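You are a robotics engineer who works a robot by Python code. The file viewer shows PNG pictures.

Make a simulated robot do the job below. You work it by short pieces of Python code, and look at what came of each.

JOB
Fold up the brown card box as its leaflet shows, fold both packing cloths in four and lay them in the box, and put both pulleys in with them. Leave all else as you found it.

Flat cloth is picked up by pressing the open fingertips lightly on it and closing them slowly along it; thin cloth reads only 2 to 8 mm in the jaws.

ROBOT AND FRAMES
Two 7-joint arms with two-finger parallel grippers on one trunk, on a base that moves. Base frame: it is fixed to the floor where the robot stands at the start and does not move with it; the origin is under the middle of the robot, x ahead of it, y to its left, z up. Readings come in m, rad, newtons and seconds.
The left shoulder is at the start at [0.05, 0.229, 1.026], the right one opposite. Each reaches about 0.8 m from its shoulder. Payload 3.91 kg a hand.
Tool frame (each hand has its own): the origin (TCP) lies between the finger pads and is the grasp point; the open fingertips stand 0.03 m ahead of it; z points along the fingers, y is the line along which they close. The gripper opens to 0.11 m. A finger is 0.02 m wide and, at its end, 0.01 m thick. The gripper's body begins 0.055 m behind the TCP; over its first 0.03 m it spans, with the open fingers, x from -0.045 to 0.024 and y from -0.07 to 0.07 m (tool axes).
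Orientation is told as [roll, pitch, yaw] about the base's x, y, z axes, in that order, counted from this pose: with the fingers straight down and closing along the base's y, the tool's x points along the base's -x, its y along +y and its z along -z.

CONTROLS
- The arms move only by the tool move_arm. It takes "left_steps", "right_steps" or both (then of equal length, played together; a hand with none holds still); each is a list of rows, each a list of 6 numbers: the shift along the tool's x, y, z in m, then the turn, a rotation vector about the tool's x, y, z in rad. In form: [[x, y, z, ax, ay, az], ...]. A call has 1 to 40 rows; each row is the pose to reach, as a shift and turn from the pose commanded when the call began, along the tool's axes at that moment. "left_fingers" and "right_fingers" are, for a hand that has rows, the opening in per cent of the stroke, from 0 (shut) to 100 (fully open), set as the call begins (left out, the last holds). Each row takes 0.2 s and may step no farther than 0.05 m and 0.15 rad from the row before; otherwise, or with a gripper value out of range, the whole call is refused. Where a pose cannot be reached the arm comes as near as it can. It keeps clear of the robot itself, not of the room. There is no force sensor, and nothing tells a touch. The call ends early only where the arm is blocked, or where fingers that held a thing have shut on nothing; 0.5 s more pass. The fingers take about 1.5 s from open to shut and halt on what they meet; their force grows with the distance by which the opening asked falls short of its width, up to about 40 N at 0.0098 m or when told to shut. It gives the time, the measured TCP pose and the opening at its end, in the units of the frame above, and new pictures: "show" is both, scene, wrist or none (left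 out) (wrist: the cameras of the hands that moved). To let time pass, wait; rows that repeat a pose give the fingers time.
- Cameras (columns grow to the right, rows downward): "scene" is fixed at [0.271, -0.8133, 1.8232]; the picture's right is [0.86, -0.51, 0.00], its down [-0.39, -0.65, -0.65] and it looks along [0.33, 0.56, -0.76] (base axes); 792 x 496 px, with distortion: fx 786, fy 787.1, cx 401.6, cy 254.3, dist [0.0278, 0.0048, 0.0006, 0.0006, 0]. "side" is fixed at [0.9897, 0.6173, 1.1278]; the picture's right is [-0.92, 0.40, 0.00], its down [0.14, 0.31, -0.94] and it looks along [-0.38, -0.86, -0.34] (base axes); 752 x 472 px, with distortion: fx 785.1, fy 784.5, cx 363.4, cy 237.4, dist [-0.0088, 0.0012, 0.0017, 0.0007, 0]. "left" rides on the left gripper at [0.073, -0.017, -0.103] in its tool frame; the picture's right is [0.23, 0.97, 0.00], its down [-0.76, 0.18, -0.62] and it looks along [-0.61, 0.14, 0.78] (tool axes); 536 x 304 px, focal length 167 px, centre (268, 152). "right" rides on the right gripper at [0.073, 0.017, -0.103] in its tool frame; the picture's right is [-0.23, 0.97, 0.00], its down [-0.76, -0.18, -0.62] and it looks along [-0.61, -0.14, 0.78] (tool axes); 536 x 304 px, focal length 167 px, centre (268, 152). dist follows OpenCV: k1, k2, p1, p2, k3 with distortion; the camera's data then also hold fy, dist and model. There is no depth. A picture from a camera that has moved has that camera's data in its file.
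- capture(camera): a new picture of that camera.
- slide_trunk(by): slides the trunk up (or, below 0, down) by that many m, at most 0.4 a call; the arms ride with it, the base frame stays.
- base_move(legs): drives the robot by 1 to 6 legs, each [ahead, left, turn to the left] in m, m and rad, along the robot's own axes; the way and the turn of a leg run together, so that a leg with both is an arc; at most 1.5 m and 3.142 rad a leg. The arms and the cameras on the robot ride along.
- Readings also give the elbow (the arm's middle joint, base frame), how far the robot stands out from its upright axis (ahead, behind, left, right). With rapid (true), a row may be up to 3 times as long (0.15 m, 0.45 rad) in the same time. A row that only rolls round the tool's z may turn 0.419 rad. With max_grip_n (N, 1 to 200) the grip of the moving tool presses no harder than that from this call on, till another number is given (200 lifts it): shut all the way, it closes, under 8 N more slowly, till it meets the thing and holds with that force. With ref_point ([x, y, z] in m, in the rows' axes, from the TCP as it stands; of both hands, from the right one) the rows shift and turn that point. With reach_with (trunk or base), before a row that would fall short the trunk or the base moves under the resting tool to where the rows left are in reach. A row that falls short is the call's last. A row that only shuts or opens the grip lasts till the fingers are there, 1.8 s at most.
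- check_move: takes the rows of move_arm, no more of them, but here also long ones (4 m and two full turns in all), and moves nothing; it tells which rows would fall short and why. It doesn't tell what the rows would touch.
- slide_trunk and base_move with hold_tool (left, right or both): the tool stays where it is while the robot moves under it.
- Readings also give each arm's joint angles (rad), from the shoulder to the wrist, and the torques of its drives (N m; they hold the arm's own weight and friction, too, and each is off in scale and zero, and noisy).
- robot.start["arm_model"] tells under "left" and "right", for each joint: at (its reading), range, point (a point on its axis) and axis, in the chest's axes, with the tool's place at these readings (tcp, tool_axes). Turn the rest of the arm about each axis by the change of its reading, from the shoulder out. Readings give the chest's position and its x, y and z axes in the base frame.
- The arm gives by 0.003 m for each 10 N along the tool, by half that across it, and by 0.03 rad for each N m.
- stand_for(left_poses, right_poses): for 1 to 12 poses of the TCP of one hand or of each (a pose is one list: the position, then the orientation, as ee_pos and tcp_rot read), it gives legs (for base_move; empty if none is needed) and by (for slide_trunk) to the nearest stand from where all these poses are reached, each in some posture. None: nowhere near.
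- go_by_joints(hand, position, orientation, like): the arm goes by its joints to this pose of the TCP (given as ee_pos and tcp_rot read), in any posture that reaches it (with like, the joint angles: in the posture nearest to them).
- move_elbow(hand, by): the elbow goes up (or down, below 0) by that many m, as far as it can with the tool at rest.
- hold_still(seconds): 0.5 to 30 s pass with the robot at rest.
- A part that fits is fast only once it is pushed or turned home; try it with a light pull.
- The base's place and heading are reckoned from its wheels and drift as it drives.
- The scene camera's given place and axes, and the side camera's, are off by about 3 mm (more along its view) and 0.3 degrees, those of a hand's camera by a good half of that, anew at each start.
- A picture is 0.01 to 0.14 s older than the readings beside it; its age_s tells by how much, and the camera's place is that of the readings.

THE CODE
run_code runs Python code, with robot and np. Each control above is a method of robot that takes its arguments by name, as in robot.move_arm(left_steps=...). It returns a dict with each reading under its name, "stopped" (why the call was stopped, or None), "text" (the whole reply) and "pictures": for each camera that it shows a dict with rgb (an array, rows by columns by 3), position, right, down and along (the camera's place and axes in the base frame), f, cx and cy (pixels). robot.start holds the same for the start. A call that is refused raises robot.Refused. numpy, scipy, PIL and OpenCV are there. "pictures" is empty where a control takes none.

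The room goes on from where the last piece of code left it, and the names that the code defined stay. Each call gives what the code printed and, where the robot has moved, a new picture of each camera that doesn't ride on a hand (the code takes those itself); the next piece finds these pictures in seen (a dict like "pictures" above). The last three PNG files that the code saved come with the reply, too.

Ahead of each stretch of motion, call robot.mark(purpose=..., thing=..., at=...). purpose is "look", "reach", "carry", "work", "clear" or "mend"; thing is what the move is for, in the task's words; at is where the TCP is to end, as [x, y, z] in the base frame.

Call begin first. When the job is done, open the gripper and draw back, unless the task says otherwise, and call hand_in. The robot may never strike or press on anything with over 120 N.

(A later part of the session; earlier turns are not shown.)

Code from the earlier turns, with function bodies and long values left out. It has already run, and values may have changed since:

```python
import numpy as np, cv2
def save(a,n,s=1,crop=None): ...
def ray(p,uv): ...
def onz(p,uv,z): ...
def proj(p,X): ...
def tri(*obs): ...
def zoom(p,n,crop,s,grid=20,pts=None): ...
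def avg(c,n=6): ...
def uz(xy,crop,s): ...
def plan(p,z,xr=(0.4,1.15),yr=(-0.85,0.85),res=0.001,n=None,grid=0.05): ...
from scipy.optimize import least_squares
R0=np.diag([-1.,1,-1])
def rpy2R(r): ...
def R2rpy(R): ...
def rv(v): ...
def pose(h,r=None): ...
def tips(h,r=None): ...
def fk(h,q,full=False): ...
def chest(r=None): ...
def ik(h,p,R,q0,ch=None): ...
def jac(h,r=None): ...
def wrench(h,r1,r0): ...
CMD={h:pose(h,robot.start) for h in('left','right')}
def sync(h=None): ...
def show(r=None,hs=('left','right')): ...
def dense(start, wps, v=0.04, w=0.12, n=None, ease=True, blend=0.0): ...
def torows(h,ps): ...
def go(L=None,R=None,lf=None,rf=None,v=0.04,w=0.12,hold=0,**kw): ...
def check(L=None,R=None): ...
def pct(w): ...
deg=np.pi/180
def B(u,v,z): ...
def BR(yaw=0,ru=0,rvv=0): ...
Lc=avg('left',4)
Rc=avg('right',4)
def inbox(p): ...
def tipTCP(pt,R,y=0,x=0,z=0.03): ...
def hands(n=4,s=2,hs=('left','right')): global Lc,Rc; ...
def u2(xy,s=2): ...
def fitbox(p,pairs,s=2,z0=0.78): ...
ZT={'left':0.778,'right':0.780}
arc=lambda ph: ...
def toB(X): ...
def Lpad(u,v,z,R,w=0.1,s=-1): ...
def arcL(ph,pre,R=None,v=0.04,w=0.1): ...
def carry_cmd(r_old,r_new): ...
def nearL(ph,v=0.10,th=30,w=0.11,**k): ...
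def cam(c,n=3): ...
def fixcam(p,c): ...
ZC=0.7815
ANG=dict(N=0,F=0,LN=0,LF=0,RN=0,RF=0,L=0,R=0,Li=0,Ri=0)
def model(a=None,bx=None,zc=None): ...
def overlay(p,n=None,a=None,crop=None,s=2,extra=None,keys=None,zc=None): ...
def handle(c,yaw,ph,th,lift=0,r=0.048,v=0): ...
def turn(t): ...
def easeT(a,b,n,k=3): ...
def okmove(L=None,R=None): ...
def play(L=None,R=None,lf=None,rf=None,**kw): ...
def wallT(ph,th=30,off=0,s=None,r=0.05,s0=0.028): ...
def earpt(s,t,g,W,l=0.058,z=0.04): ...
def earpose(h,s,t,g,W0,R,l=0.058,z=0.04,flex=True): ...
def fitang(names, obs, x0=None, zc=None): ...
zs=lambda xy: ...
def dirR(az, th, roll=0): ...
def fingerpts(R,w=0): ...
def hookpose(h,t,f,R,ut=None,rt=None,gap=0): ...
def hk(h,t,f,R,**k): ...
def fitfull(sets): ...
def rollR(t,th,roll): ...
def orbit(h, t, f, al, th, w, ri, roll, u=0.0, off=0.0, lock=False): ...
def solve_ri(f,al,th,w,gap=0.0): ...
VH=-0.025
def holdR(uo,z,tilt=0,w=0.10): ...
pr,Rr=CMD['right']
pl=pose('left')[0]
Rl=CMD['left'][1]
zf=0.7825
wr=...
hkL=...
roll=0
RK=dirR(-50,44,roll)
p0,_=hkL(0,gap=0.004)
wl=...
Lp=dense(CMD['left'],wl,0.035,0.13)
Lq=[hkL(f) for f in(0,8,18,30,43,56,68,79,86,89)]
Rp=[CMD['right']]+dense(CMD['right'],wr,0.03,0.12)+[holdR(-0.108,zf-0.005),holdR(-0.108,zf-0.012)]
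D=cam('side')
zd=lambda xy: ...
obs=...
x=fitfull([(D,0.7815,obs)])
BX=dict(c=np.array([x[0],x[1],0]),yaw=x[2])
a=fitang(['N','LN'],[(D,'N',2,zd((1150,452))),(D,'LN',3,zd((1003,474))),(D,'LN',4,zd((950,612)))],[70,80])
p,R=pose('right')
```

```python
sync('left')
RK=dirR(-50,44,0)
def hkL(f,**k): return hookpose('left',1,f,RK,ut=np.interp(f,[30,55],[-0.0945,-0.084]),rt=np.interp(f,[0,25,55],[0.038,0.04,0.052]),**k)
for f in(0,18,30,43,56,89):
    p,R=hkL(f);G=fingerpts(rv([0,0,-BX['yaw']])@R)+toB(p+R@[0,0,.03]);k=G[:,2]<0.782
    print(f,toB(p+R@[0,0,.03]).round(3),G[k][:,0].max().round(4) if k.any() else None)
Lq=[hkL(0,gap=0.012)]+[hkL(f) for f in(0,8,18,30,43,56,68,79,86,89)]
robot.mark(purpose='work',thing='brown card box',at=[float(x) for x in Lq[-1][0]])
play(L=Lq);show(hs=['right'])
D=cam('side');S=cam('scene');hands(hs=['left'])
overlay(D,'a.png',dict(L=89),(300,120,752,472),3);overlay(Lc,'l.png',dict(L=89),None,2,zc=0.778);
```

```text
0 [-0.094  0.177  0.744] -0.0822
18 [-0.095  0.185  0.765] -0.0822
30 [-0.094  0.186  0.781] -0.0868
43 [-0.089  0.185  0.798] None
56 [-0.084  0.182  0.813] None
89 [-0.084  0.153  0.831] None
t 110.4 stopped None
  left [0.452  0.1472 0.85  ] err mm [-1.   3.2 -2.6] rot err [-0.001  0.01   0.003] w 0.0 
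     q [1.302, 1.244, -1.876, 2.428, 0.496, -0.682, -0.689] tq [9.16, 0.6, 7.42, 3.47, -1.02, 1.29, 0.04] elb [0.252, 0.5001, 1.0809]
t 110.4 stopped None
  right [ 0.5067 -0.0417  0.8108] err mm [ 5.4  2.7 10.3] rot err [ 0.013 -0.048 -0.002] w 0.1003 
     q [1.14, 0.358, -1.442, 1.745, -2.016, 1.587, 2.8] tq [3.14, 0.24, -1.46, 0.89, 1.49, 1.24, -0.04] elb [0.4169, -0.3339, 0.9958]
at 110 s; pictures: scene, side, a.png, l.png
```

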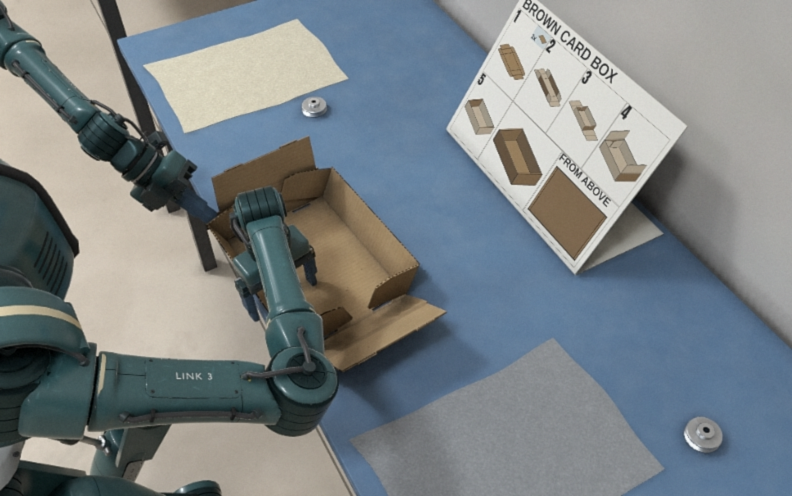

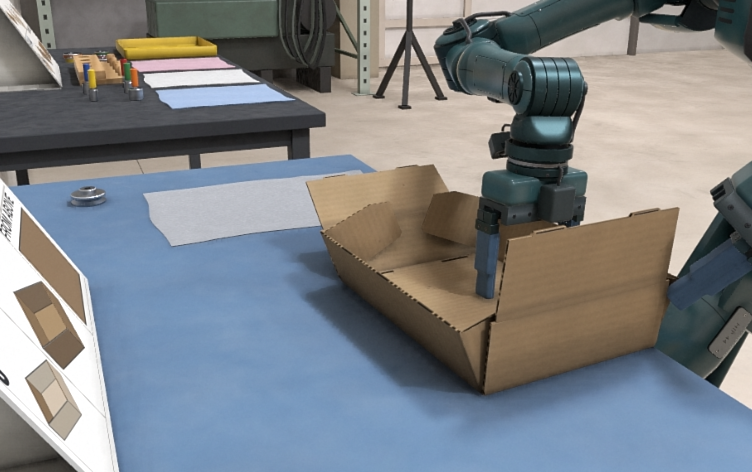

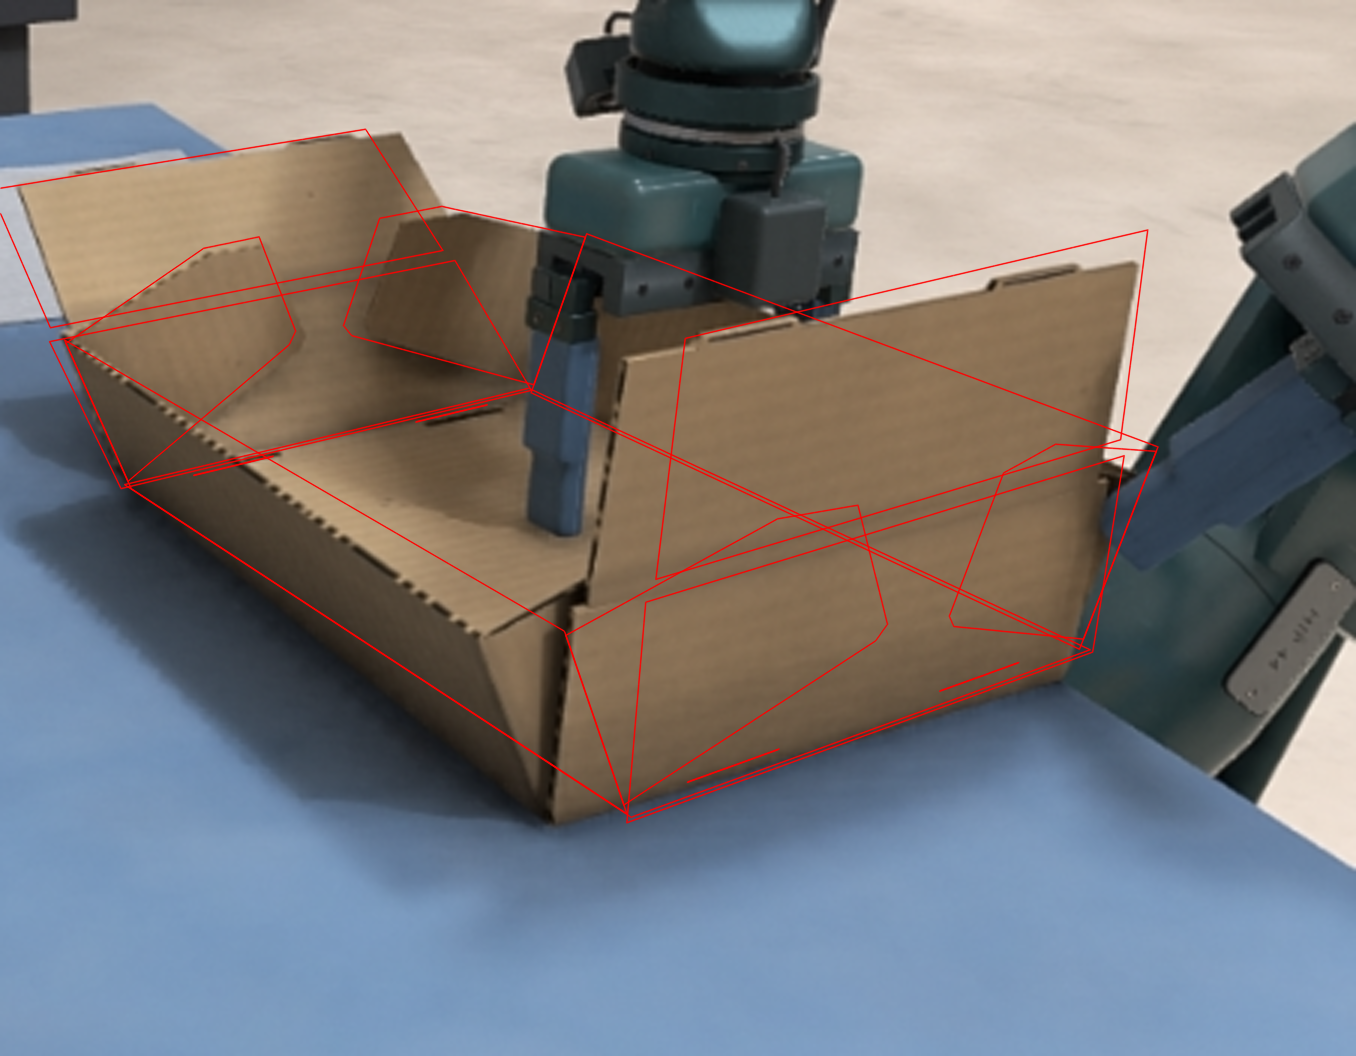

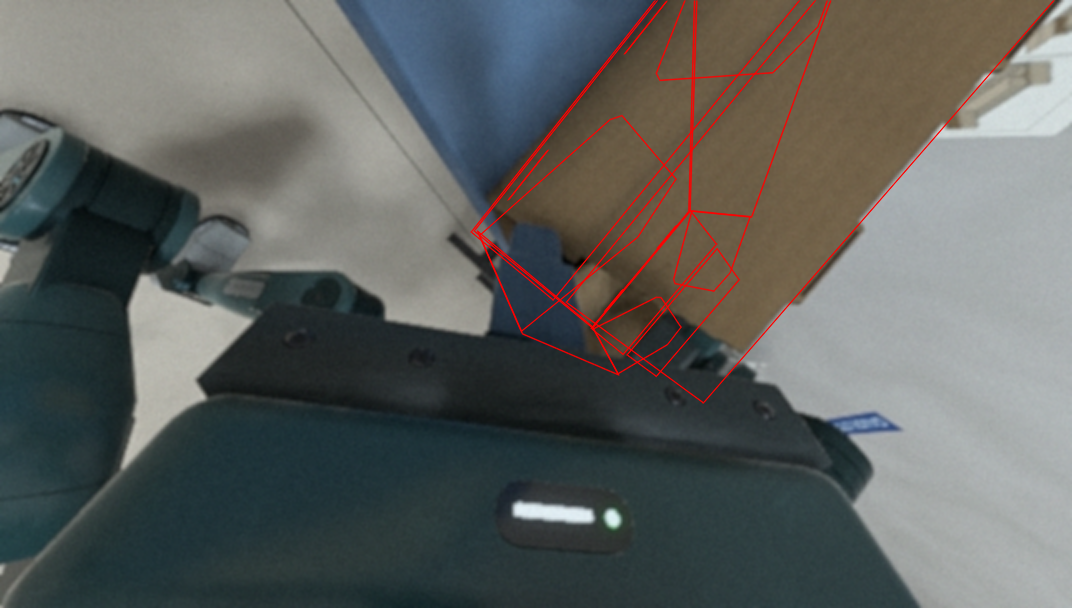

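```python
Lp=[hkL(f) for f in(82,70,58,48)]
def tipB(u,v,z,R,h='left'): return (tipTCP(B(u,v,ZT[h]+z),R),R)
wl=[tipB(-0.10,0.205,0.03,RK),tipB(-0.085,0.25,0.042,dirR(-66,49,0)),tipB(-0.04,0.275,0.05,dirR(-85,54,0))]
Lp+=dense(Lp[-1],wl,0.025,0.12,ease=False)
robot.mark(purpose='reach',thing='brown card box',at=[float(x) for x in Lp[-1][0]])
play(L=Lp[:4])
play(L=Lp[4:],lf=pct(0.045));show(hs=['right'])
D=cam('side');S=cam('scene');hands()
zoom(D,'a.png',(300,120,752,472),3)
```

```text
t 112.3 stopped None
  left [0.4457 0.1756 0.825 ] err mm [ 0.2  0.5 -0.6] rot err [-0.006  0.     0.002] w 0.0 
     q [1.23, 1.335, -1.906, 2.381, 0.412, -0.55, -0.724] tq [5.11, 1.45, 4.66, 3.34, -0.36, 0.55, 0.03] elb [0.2241, 0.51, 1.0822]
t 117.7 stopped None
  left [0.4879 0.2816 0.8443] err mm [-1.1  0.5 -1.3] rot err [-0.004 -0.001  0.007] w 0.0451 
     q [-0.035, 0.89, 0.058, 1.787, 1.789, -1.367, -2.805] tq [5.46, 8.61, 5.03, 4.02, 0.85, 0.31, -0.03] elb [0.1543, 0.4538, 0.924]
t 117.7 stopped None
  right [ 0.5067 -0.0418  0.8108] err mm [ 5.4  2.6 10.3] rot err [ 0.013 -0.048  0.   ] w 0.1003 
     q [1.138, 0.358, -1.443, 1.744, -2.016, 1.585, 2.8] tq [2.9, 0.28, -1.36, 0.64, 1.48, 1.24, -0.01] elb [0.4169, -0.3339, 0.9958]
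at 118 s; pictures: scene, side, l.png, r.png, a.png
```

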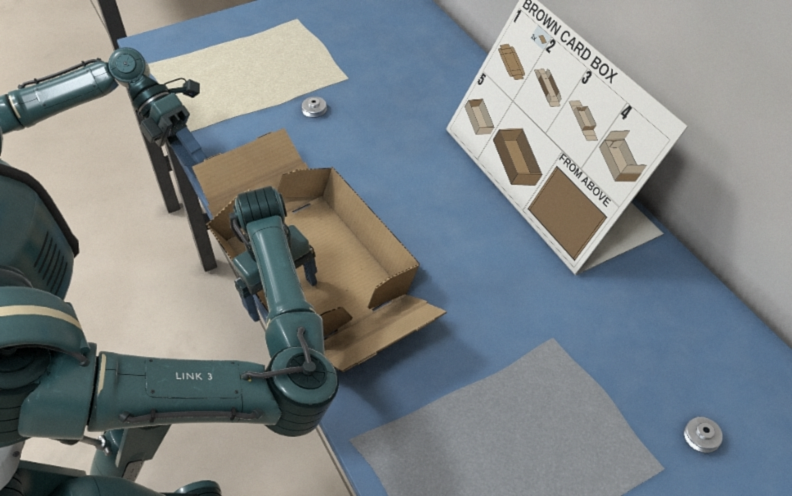

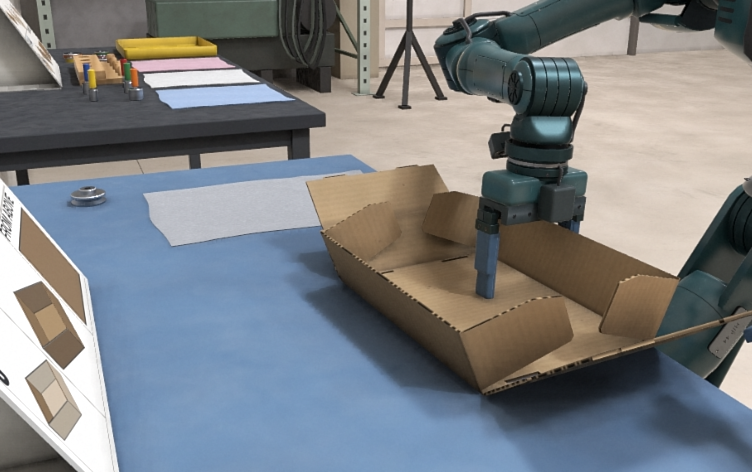

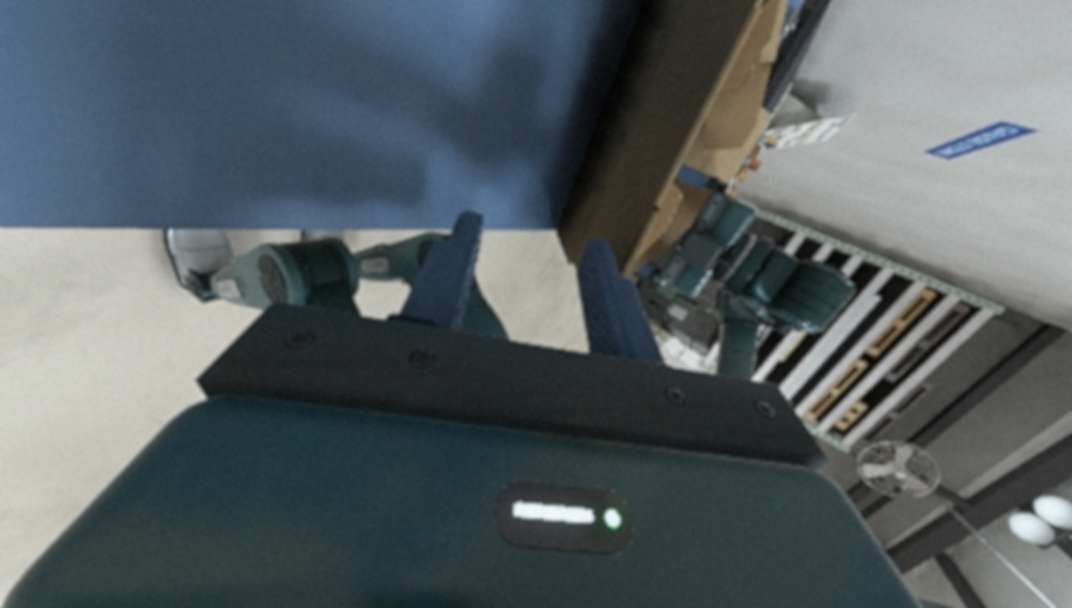

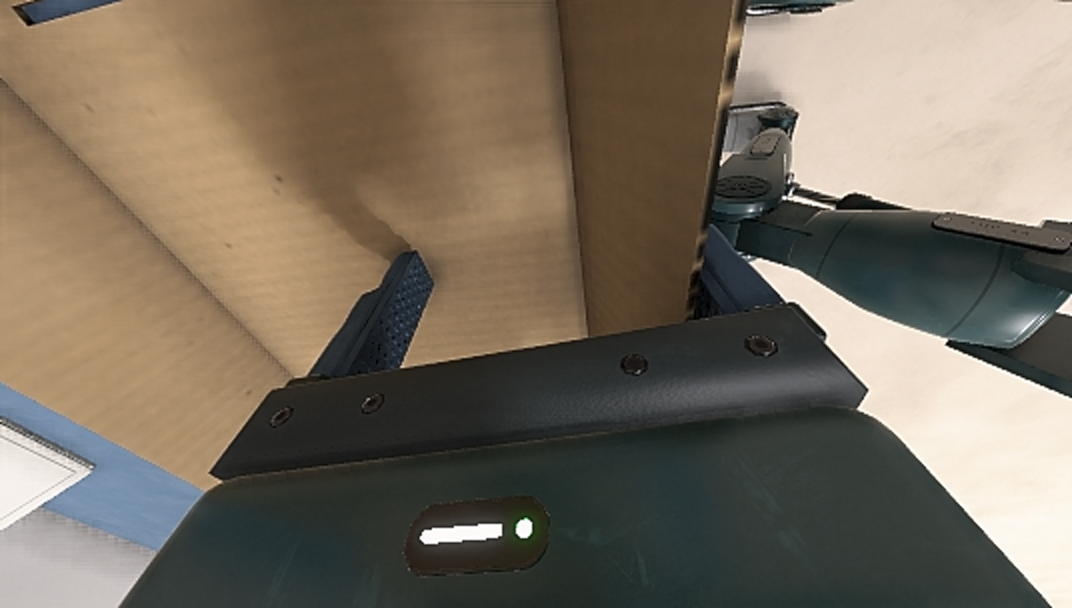

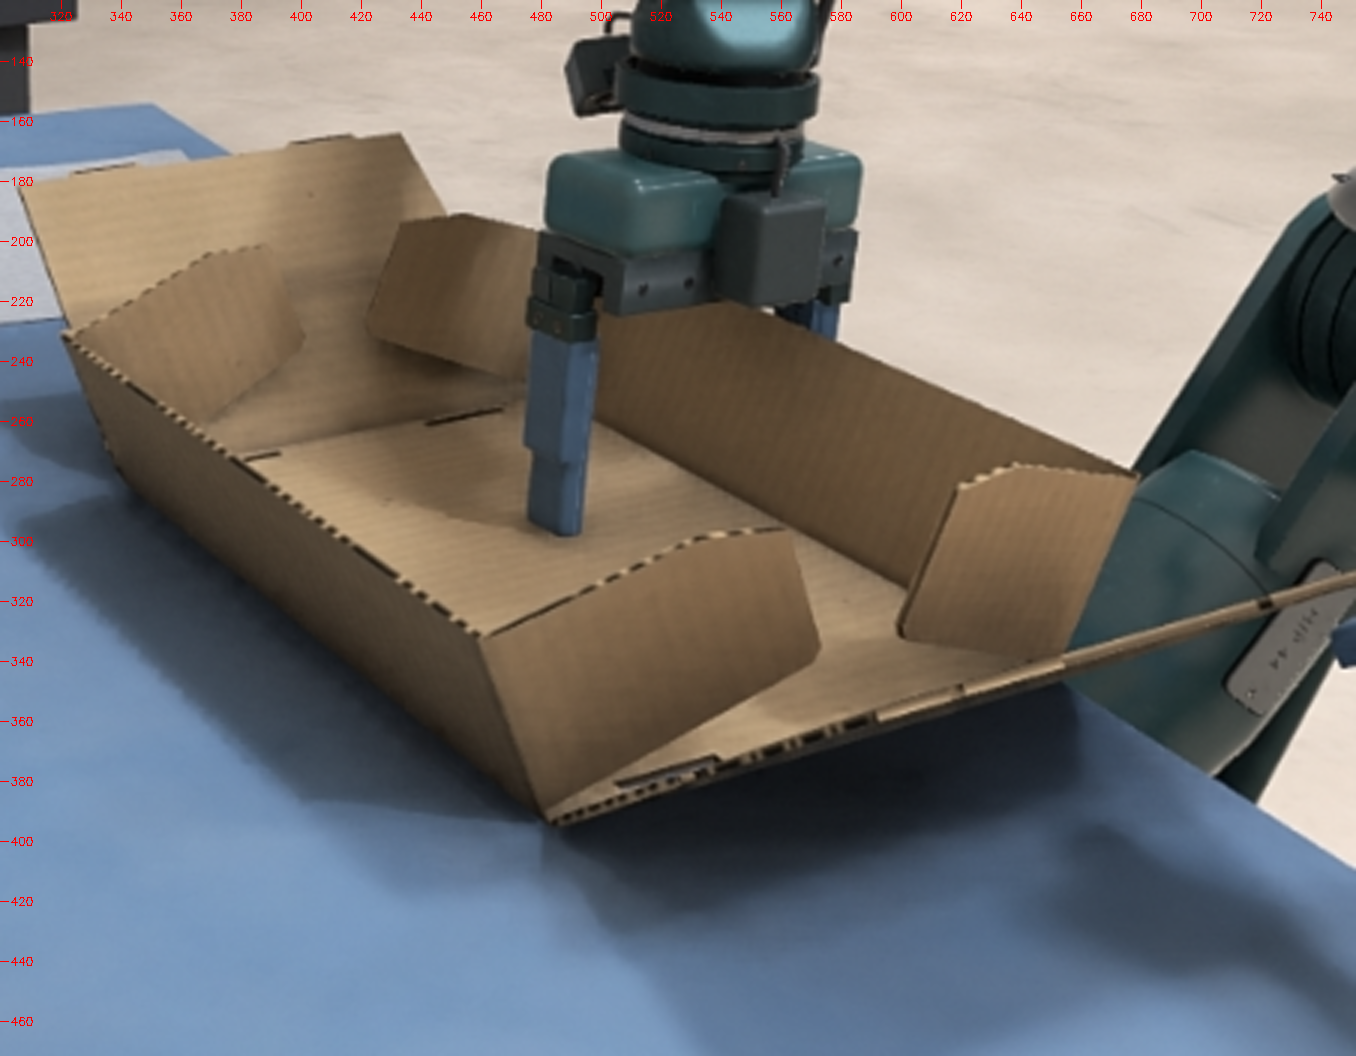

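```python
SC=0.987
_model=model
def model(a=None,bx=None,zc=None):
    bx=bx or BX;zc=zc or ZC;O=bx['c']+[0,0,zc]
    return {k:(v-O)*SC+O for k,v in _model(a,bx,zc).items()}
def fitall(names,obs,x0=None,free=True):
    def f(x):
        bx=dict(c=np.array([x[0],x[1],0]),yaw=x[2]);a=dict(zip(names,x[3:]));o=[]
        for p,k,i,uv in obs:
            o.append(proj(p,model(a,bx,p.get('zc'))[k][i])[0]-np.array(uv))
        return np.concatenate(o)
    r=least_squares(f,[BX['c'][0],BX['c'][1],BX['yaw']]+(x0 or [ANG[n] for n in names]),x_scale=[.001,.001,.01]+[1]*len(names))
    a={n:round(float(v),1) for n,v in zip(names,r.x[3:])};print(r.x[:2].round(4),round(r.x[2]/deg,2),a,r.fun.round(1))
    return dict(c=np.array([r.x[0],r.x[1],0]),yaw=r.x[2]),a
obs=[(D,'sL1',1,zd((618,783))),(D,'sL1',0,zd((717,758))),(D,'sR-1',0,zd((426,424))),(D,'sR-1',1,zd((502,410))),(D,'sR1',0,zd((280,454))),(D,'L',3,zd((553,821))),
(D,'N',2,zd((1133,477))),(D,'F',2,zd((487,637))),(D,'F',1,zd((68,336))),(D,'LF',3,zd((787,530))),(D,'LF',4,zd((820,645))),(D,'LN',3,zd((958,488))),(D,'LN',4,zd((901,625))),(D,'Ri',1,zd((400,133))),(D,'Ri',2,zd((20,184))),(D,'Li',2,zd((790,737)))]
ANG.update(L=35)
bx,a=fitall(['N','F','LN','LF','R'],obs[:-1]);BX=bx;ANG.update(a)
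overlay(D,'a.png',None,(300,120,752,472),3);overlay(S,'b.png',None,(160,100,460,400),4);overlay(Lc,'l.png',None,None,2,zc=0.779);
p,R=pose('right');print('right tips',toB(p+R@[0,.05,.03]),toB(p+R@[0,-.05,.03]))
```

```text
[ 0.5828 -0.007 ] 3.34 {'N': 67.1, 'F': 68.4, 'LN': 80.0, 'LF': 83.0, 'R': 38.5} [-0.2  2.   0.   0.8  0.2  0.5 -0.1  0.2 -0.7  0.2 -1.5  1.6  1.2 -1.2
 -0.9 -2.4 -0.  -1.5  1.5 -2.9  1.2 -0.7  0.5 -0.5 -0.7  0.9  0.6 -0.1
 -1.2 -0. ]
right tips [-0.12638654 -0.03365104  0.77838778] [-0.02676899 -0.02641541  0.7832857 ]
at 118 s; pictures: a.png, b.png, l.png
```

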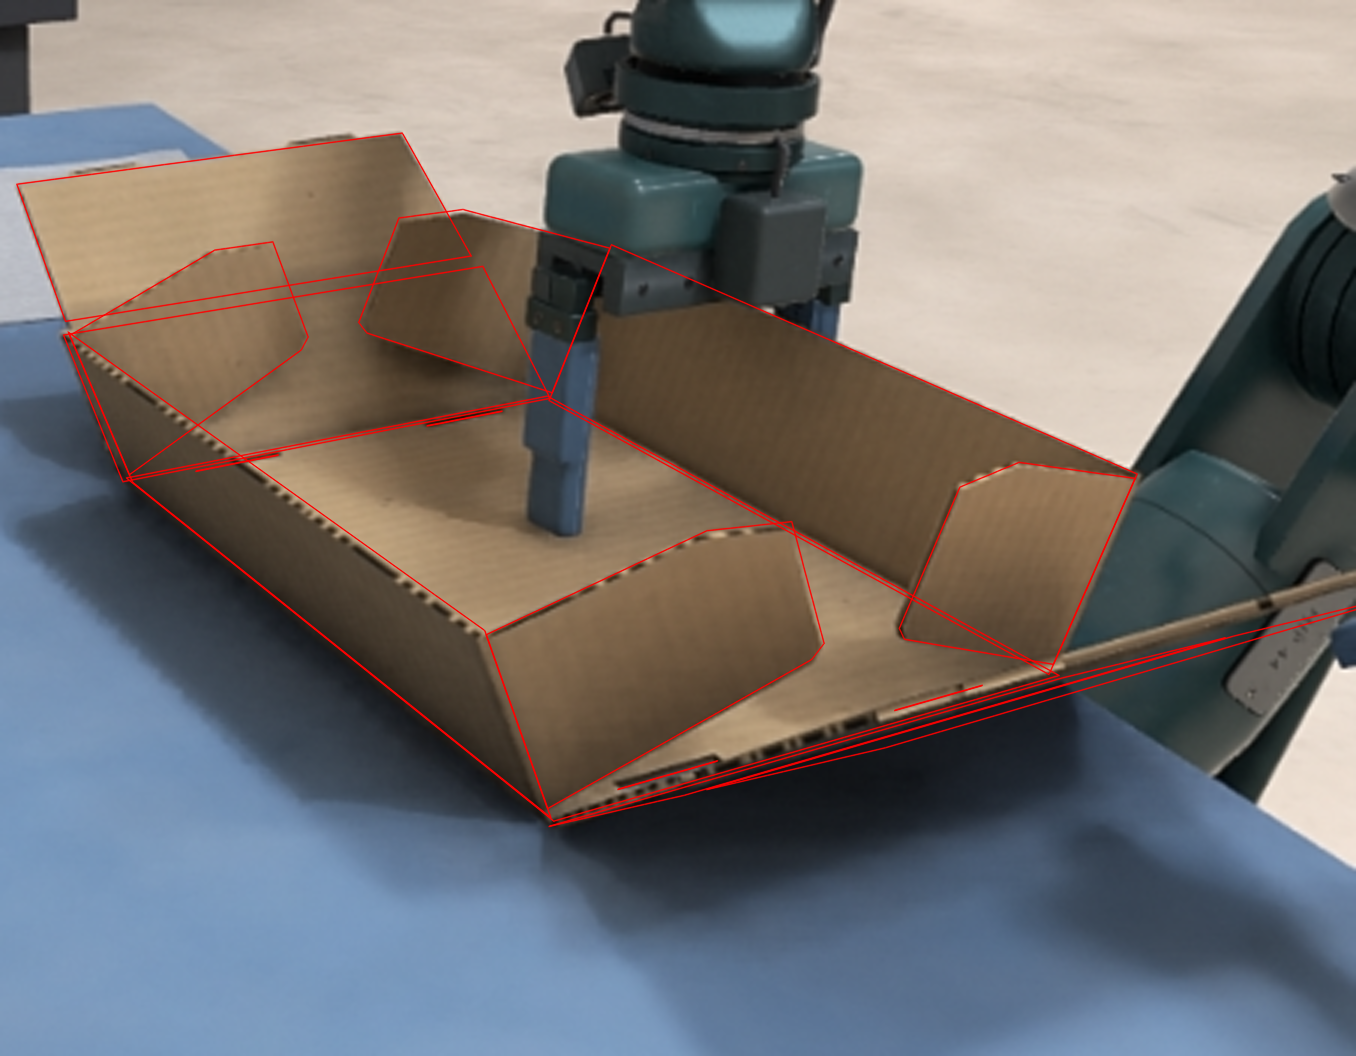

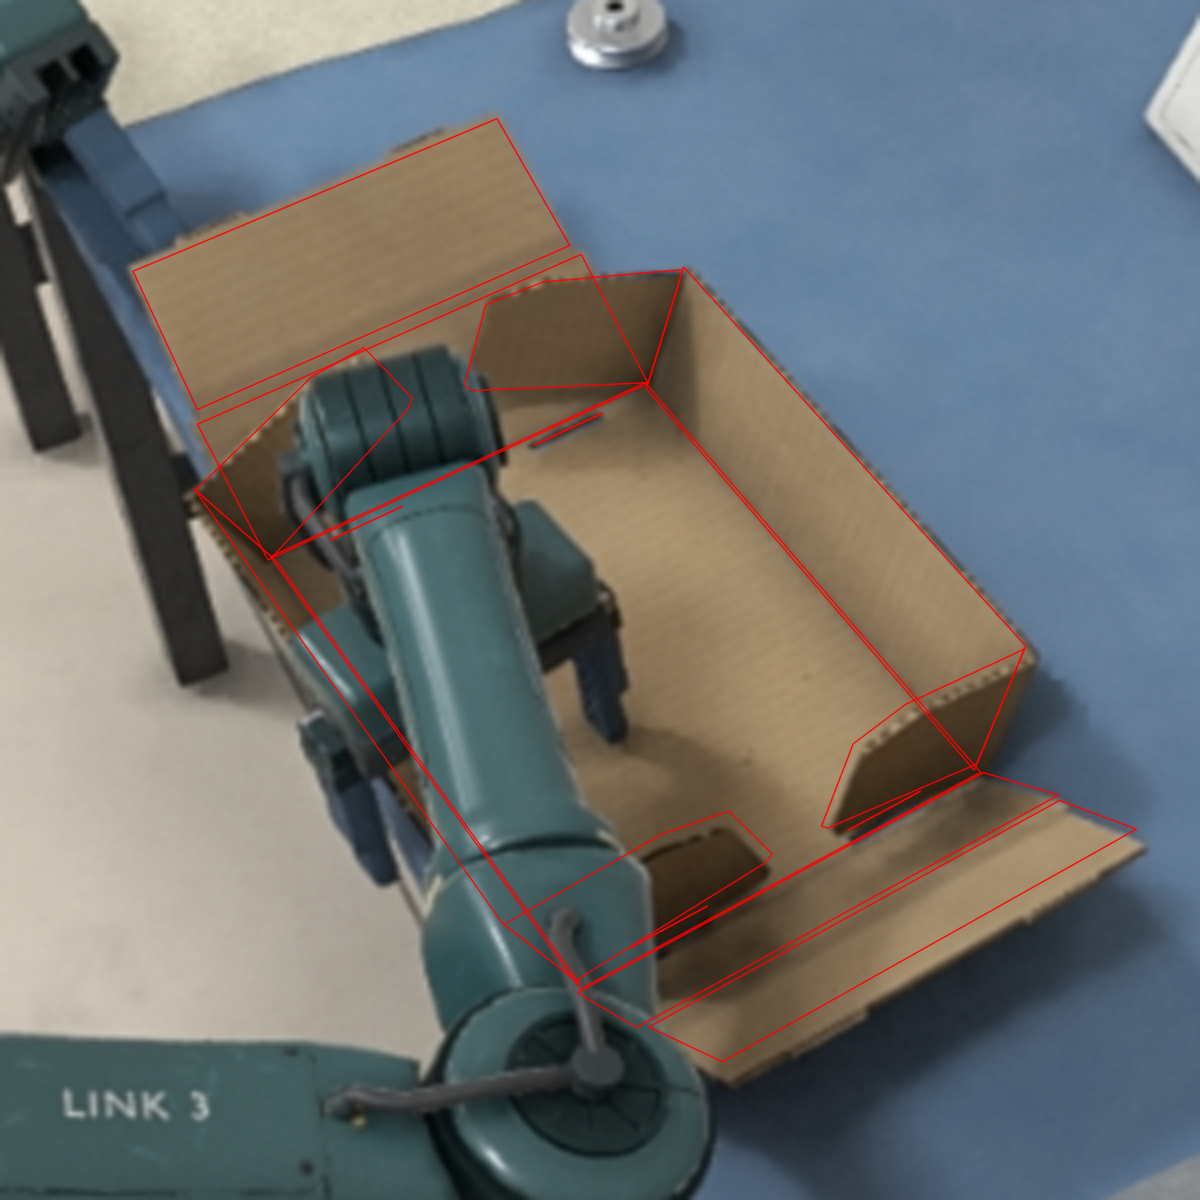

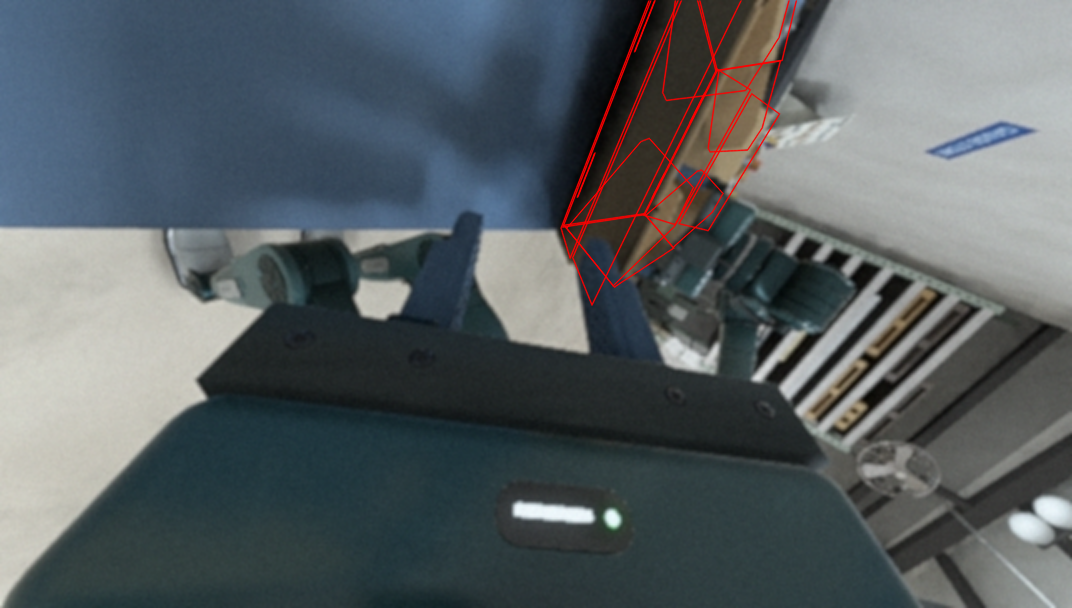

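```python
sync('left');ANG.update(L=37)
B_=0.139*SC;HO=0.068*SC;HI=0.068*SC
p,R=pose('right');corner=p+R@[0,-0.06,0.03];print(toB(corner))
yawH=7.0*deg
def holdC(tilt,w,over=0.011):
    Rr=rv([0,0,yawH])@rv([0,tilt*deg,0])@rv([0,0,90*deg])@R0
    return tipTCP(np.r_[corner[:2],0.7832-over],Rr,-(w/2+0.01)),Rr
WR=0.045
seqA=[(37,0,55,.045),(47,12,55,.042),(58,26,55,.039),(68,40,55,.034)]
for f,al,th in[(79,52,52),(86,63,46),(88.5,76,37),(88.5,90,28)]: seqA.append((f,al,th,solve_ri(f,al,th,WR)))
for s in seqA:
    o=orbit('left',1,s[0],s[1],s[2],WR,s[3],0);print(np.round(s,3),'gap',round(o[1],4),'rO',round(o[2],4),o[3].round(3),o[4].round(3))
st=orbit('left',1,37,0,55,WR,.045,0,off=0.01)[0]
Lp=dense(CMD['left'],[st],0.02,0.08);Hc=holdC(4.7,0.0756)
Rp=dense(CMD['right'],[Hc],n=2,ease=False)
print(len(Lp),okmove(Lp+[orbit('left',1,s[0],s[1],s[2],WR,s[3],0)[0] for s in seqA],Rp))
robot.mark(purpose='work',thing='brown card box',at=[float(x) for x in st[0]])
play(Lp,Rp,rf=pct(0.0756))
D=cam('side');S=cam('scene');hands()
p,R=pose('right');print('right tips',toB(p+R@[0,.038,.03]),toB(p+R@[0,-.038,.03]))
overlay(D,'a.png',dict(N=88,LN=84),(300,120,752,472),3,tips('left'));overlay(Rc,'r.png',dict(N=88),None,2,zc=0.782);overlay(Lc,'l.png',dict(N=88),None,2,zc=0.779);
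```

```text
[-0.01680723 -0.02569185  0.78377549]
[3.7e+01 0.0e+00 5.5e+01 4.5e-02] gap 0.055 rO 0.1162 [0.127 0.025] [0.101 0.062]
[4.7e+01 1.2e+01 5.5e+01 4.2e-02] gap 0.0444 rO 0.103 [0.104 0.044] [0.078 0.081]
[5.8e+01 2.6e+01 5.5e+01 3.9e-02] gap 0.0321 rO 0.0871 [0.074 0.056] [0.049 0.093]
[6.8e+01 4.0e+01 5.5e+01 3.4e-02] gap 0.0219 rO 0.0696 [0.048 0.056] [0.022 0.093]
[7.9e+01 5.2e+01 5.2e+01 3.9e-02] gap -0.0 rO 0.0681 [0.014 0.067] [-0.013  0.102]
[8.6e+01 6.3e+01 4.6e+01 3.3e-02] gap 0.0 rO 0.0583 [0.005 0.058] [-0.026  0.09 ]
[8.85e+01 7.60e+01 3.70e+01 3.30e-02] gap 0.0 rO 0.0549 [0.003 0.055] [-0.033  0.082]
[8.85e+01 9.00e+01 2.80e+01 3.50e-02] gap 0.0 rO 0.0525 [0.003 0.052] [-0.037  0.074]
5 (True, 'every row is in reach')
t 119.6 stopped None
  left [0.5659 0.2779 0.84  ] err mm [-0.3 -0.2  0.1] rot err [0.002 0.002 0.001] w 0.0451 
     q [0.456, 0.752, -0.232, 1.351, 1.74, -1.597, -2.988] tq [10.42, 6.92, 4.48, 3.73, 0.93, 0.06, -0.04] elb [0.2589, 0.421, 0.9209]
  right [ 0.5236 -0.0379  0.8154] err mm [0.9 1.2 9.4] rot err [ 0.007 -0.034 -0.005] w 0.0751 
     q [1.161, 0.302, -1.414, 1.59, -1.915, 1.623, 2.714] tq [6.58, 0.21, 0.37, -1.57, -0.23, -0.79, -0.11] elb [0.4239, -0.3169, 1.0011]
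right tips [-0.10023366 -0.02967267  0.7872186 ] [-0.02444964 -0.02519689  0.78364793]
at 120 s; pictures: scene, side, a.png, r.png, l.png
```

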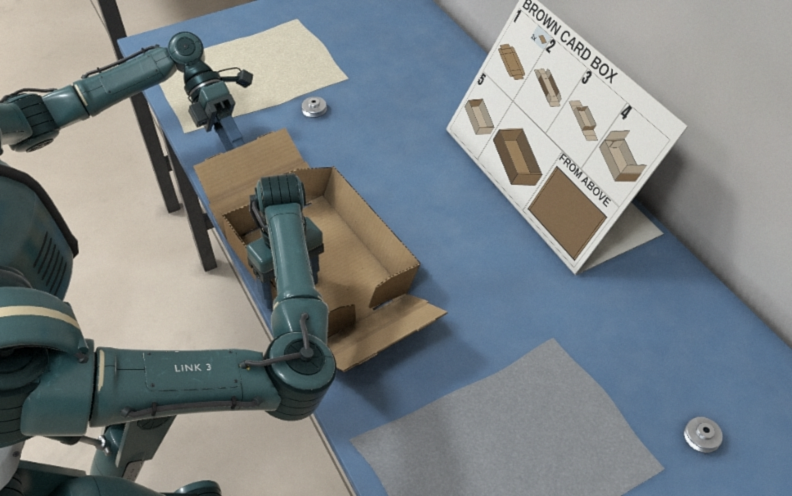

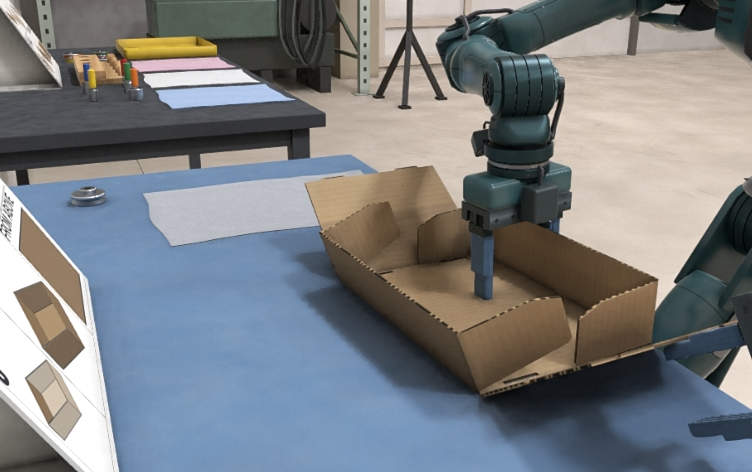

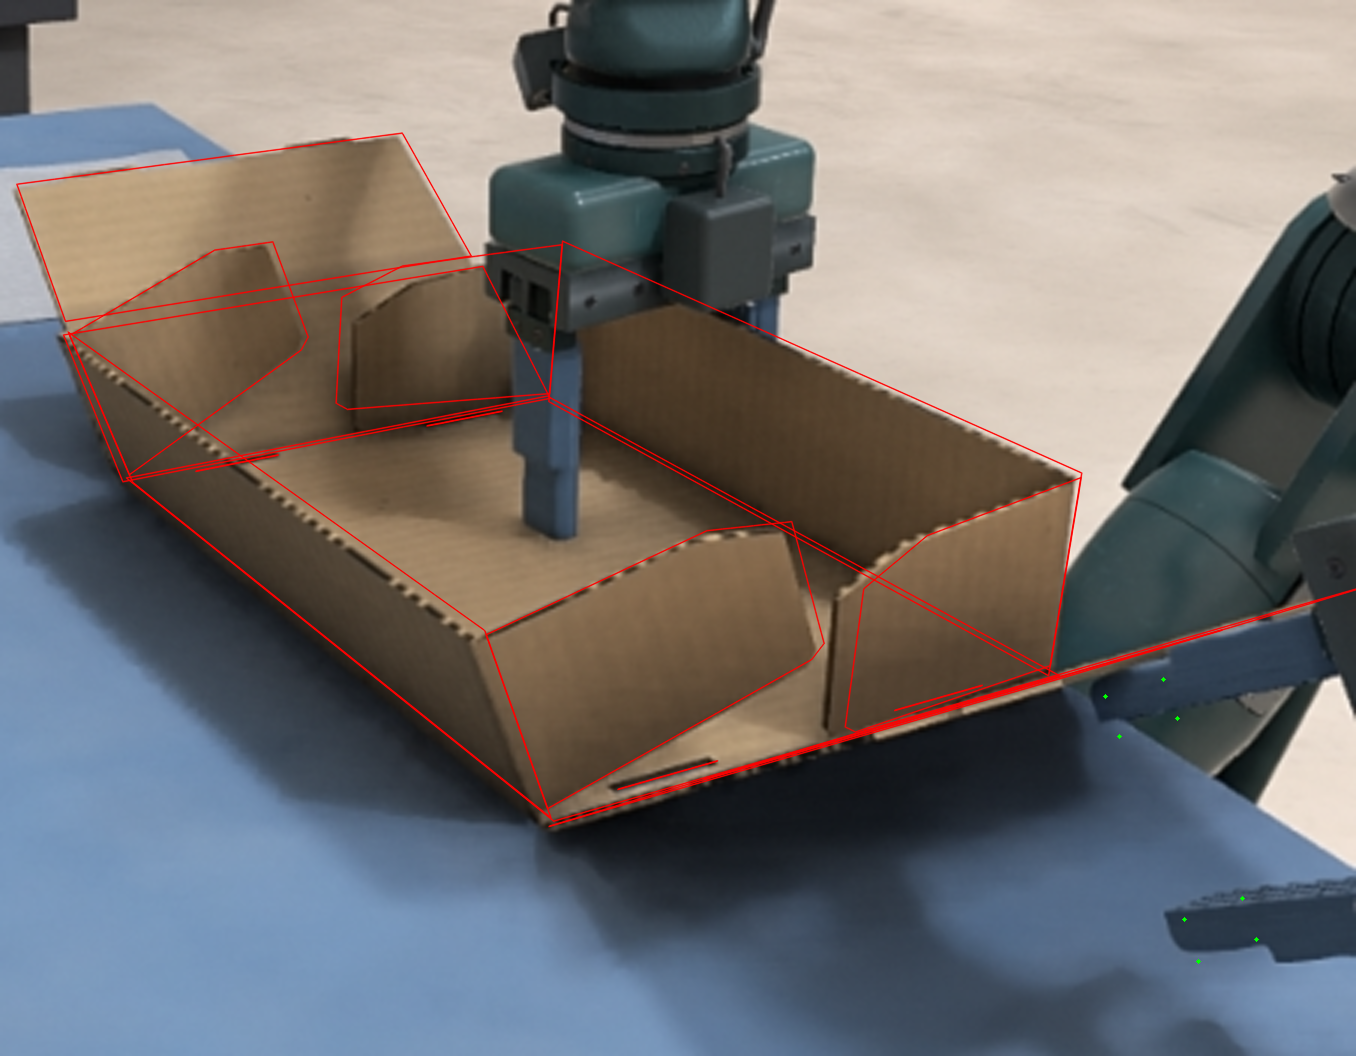

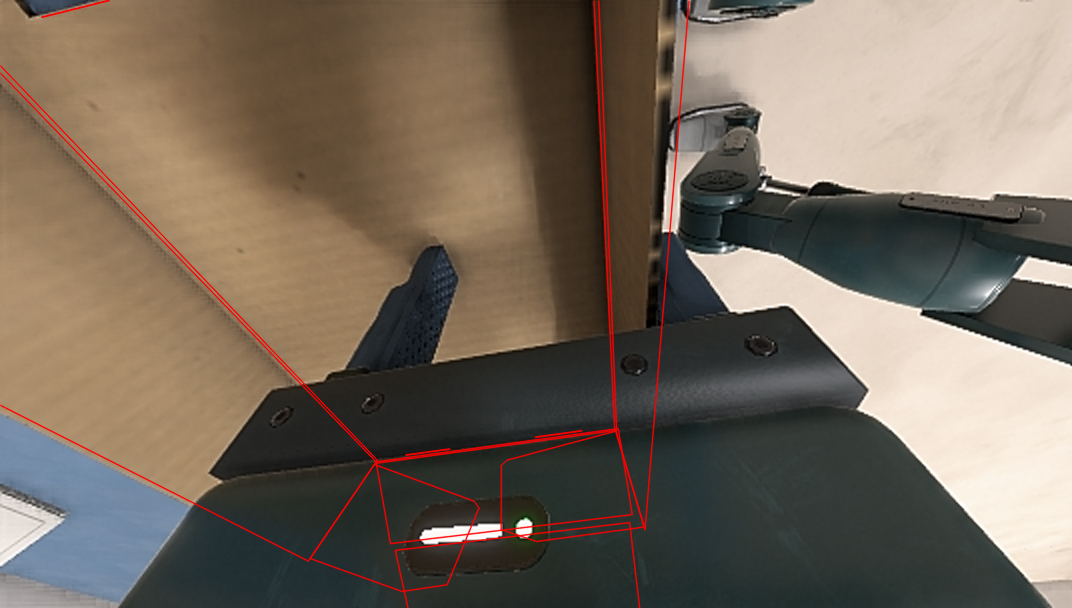

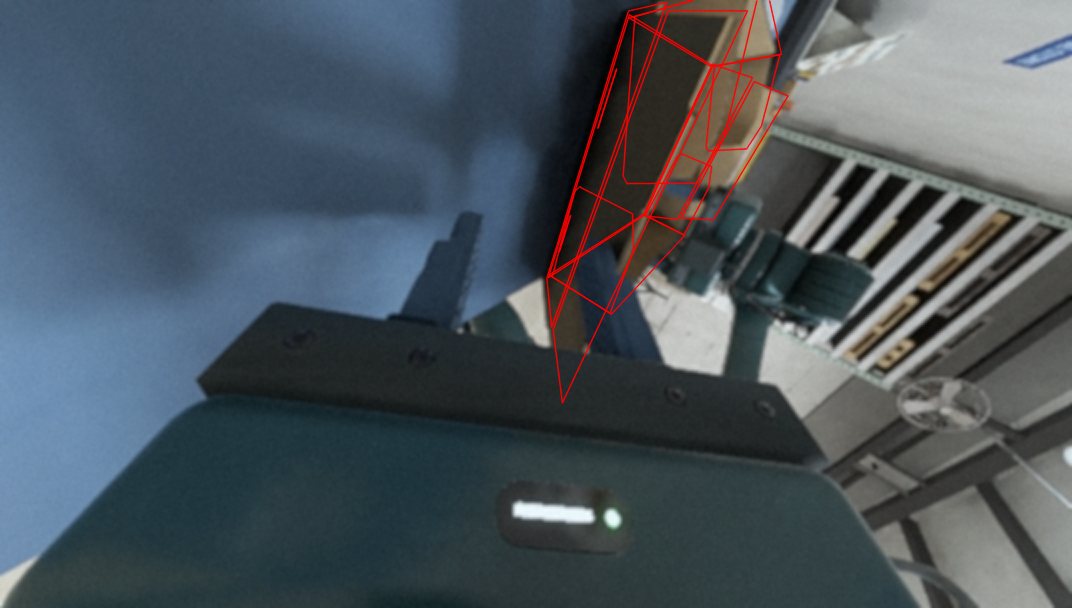

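```python
BX['c']=BX['c']+[0.001,0.0005,0];ANG.update(N=88,LN=88,RN=88)
def orb(h,t,s,w=None,roll=0,**k): return orbit(h,t,s[0],s[1],s[2],w or WR,s[3],roll,**k)[0]
Lp=dense(CMD['left'],[orb('left',1,s) for s in seqA],0.022,0.1)
print(len(Lp))
robot.mark(purpose='work',thing='brown card box',at=[float(x) for x in Lp[-1][0]])
play(Lp,[holdC(3.8,0.0756)])
D=cam('side');S=cam('scene');hands(hs=['left'])
zoom(D,'a.png',(380,150,752,450),4,0);zoom(S,'b.png',(190,110,400,300),5,0)
```

```text
13
t 122.6 stopped None
  left [0.5773 0.1293 0.8723] err mm [1.3 1.9 3.5] rot err [-0.001 -0.003  0.001] w 0.0451 
     q [0.754, 0.572, -0.627, 1.676, 1.269, -1.634, -2.368] tq [9.24, 0.11, 2.01, 3.91, 0.47, 0.5, 0.02] elb [0.336, 0.3711, 0.9349]
  right [ 0.5238 -0.0377  0.8151] err mm [1.6 1.5 9.8] rot err [ 0.003 -0.028 -0.007] w 0.0747 
     q [1.161, 0.302, -1.415, 1.597, -1.923, 1.62, 2.719] tq [6.07, -0.06, 0.27, -0.21, 0.19, -0.6, -0.09] elb [0.4239, -0.3183, 1.0011]
at 123 s; pictures: scene, side, l.png, a.png, b.png
```

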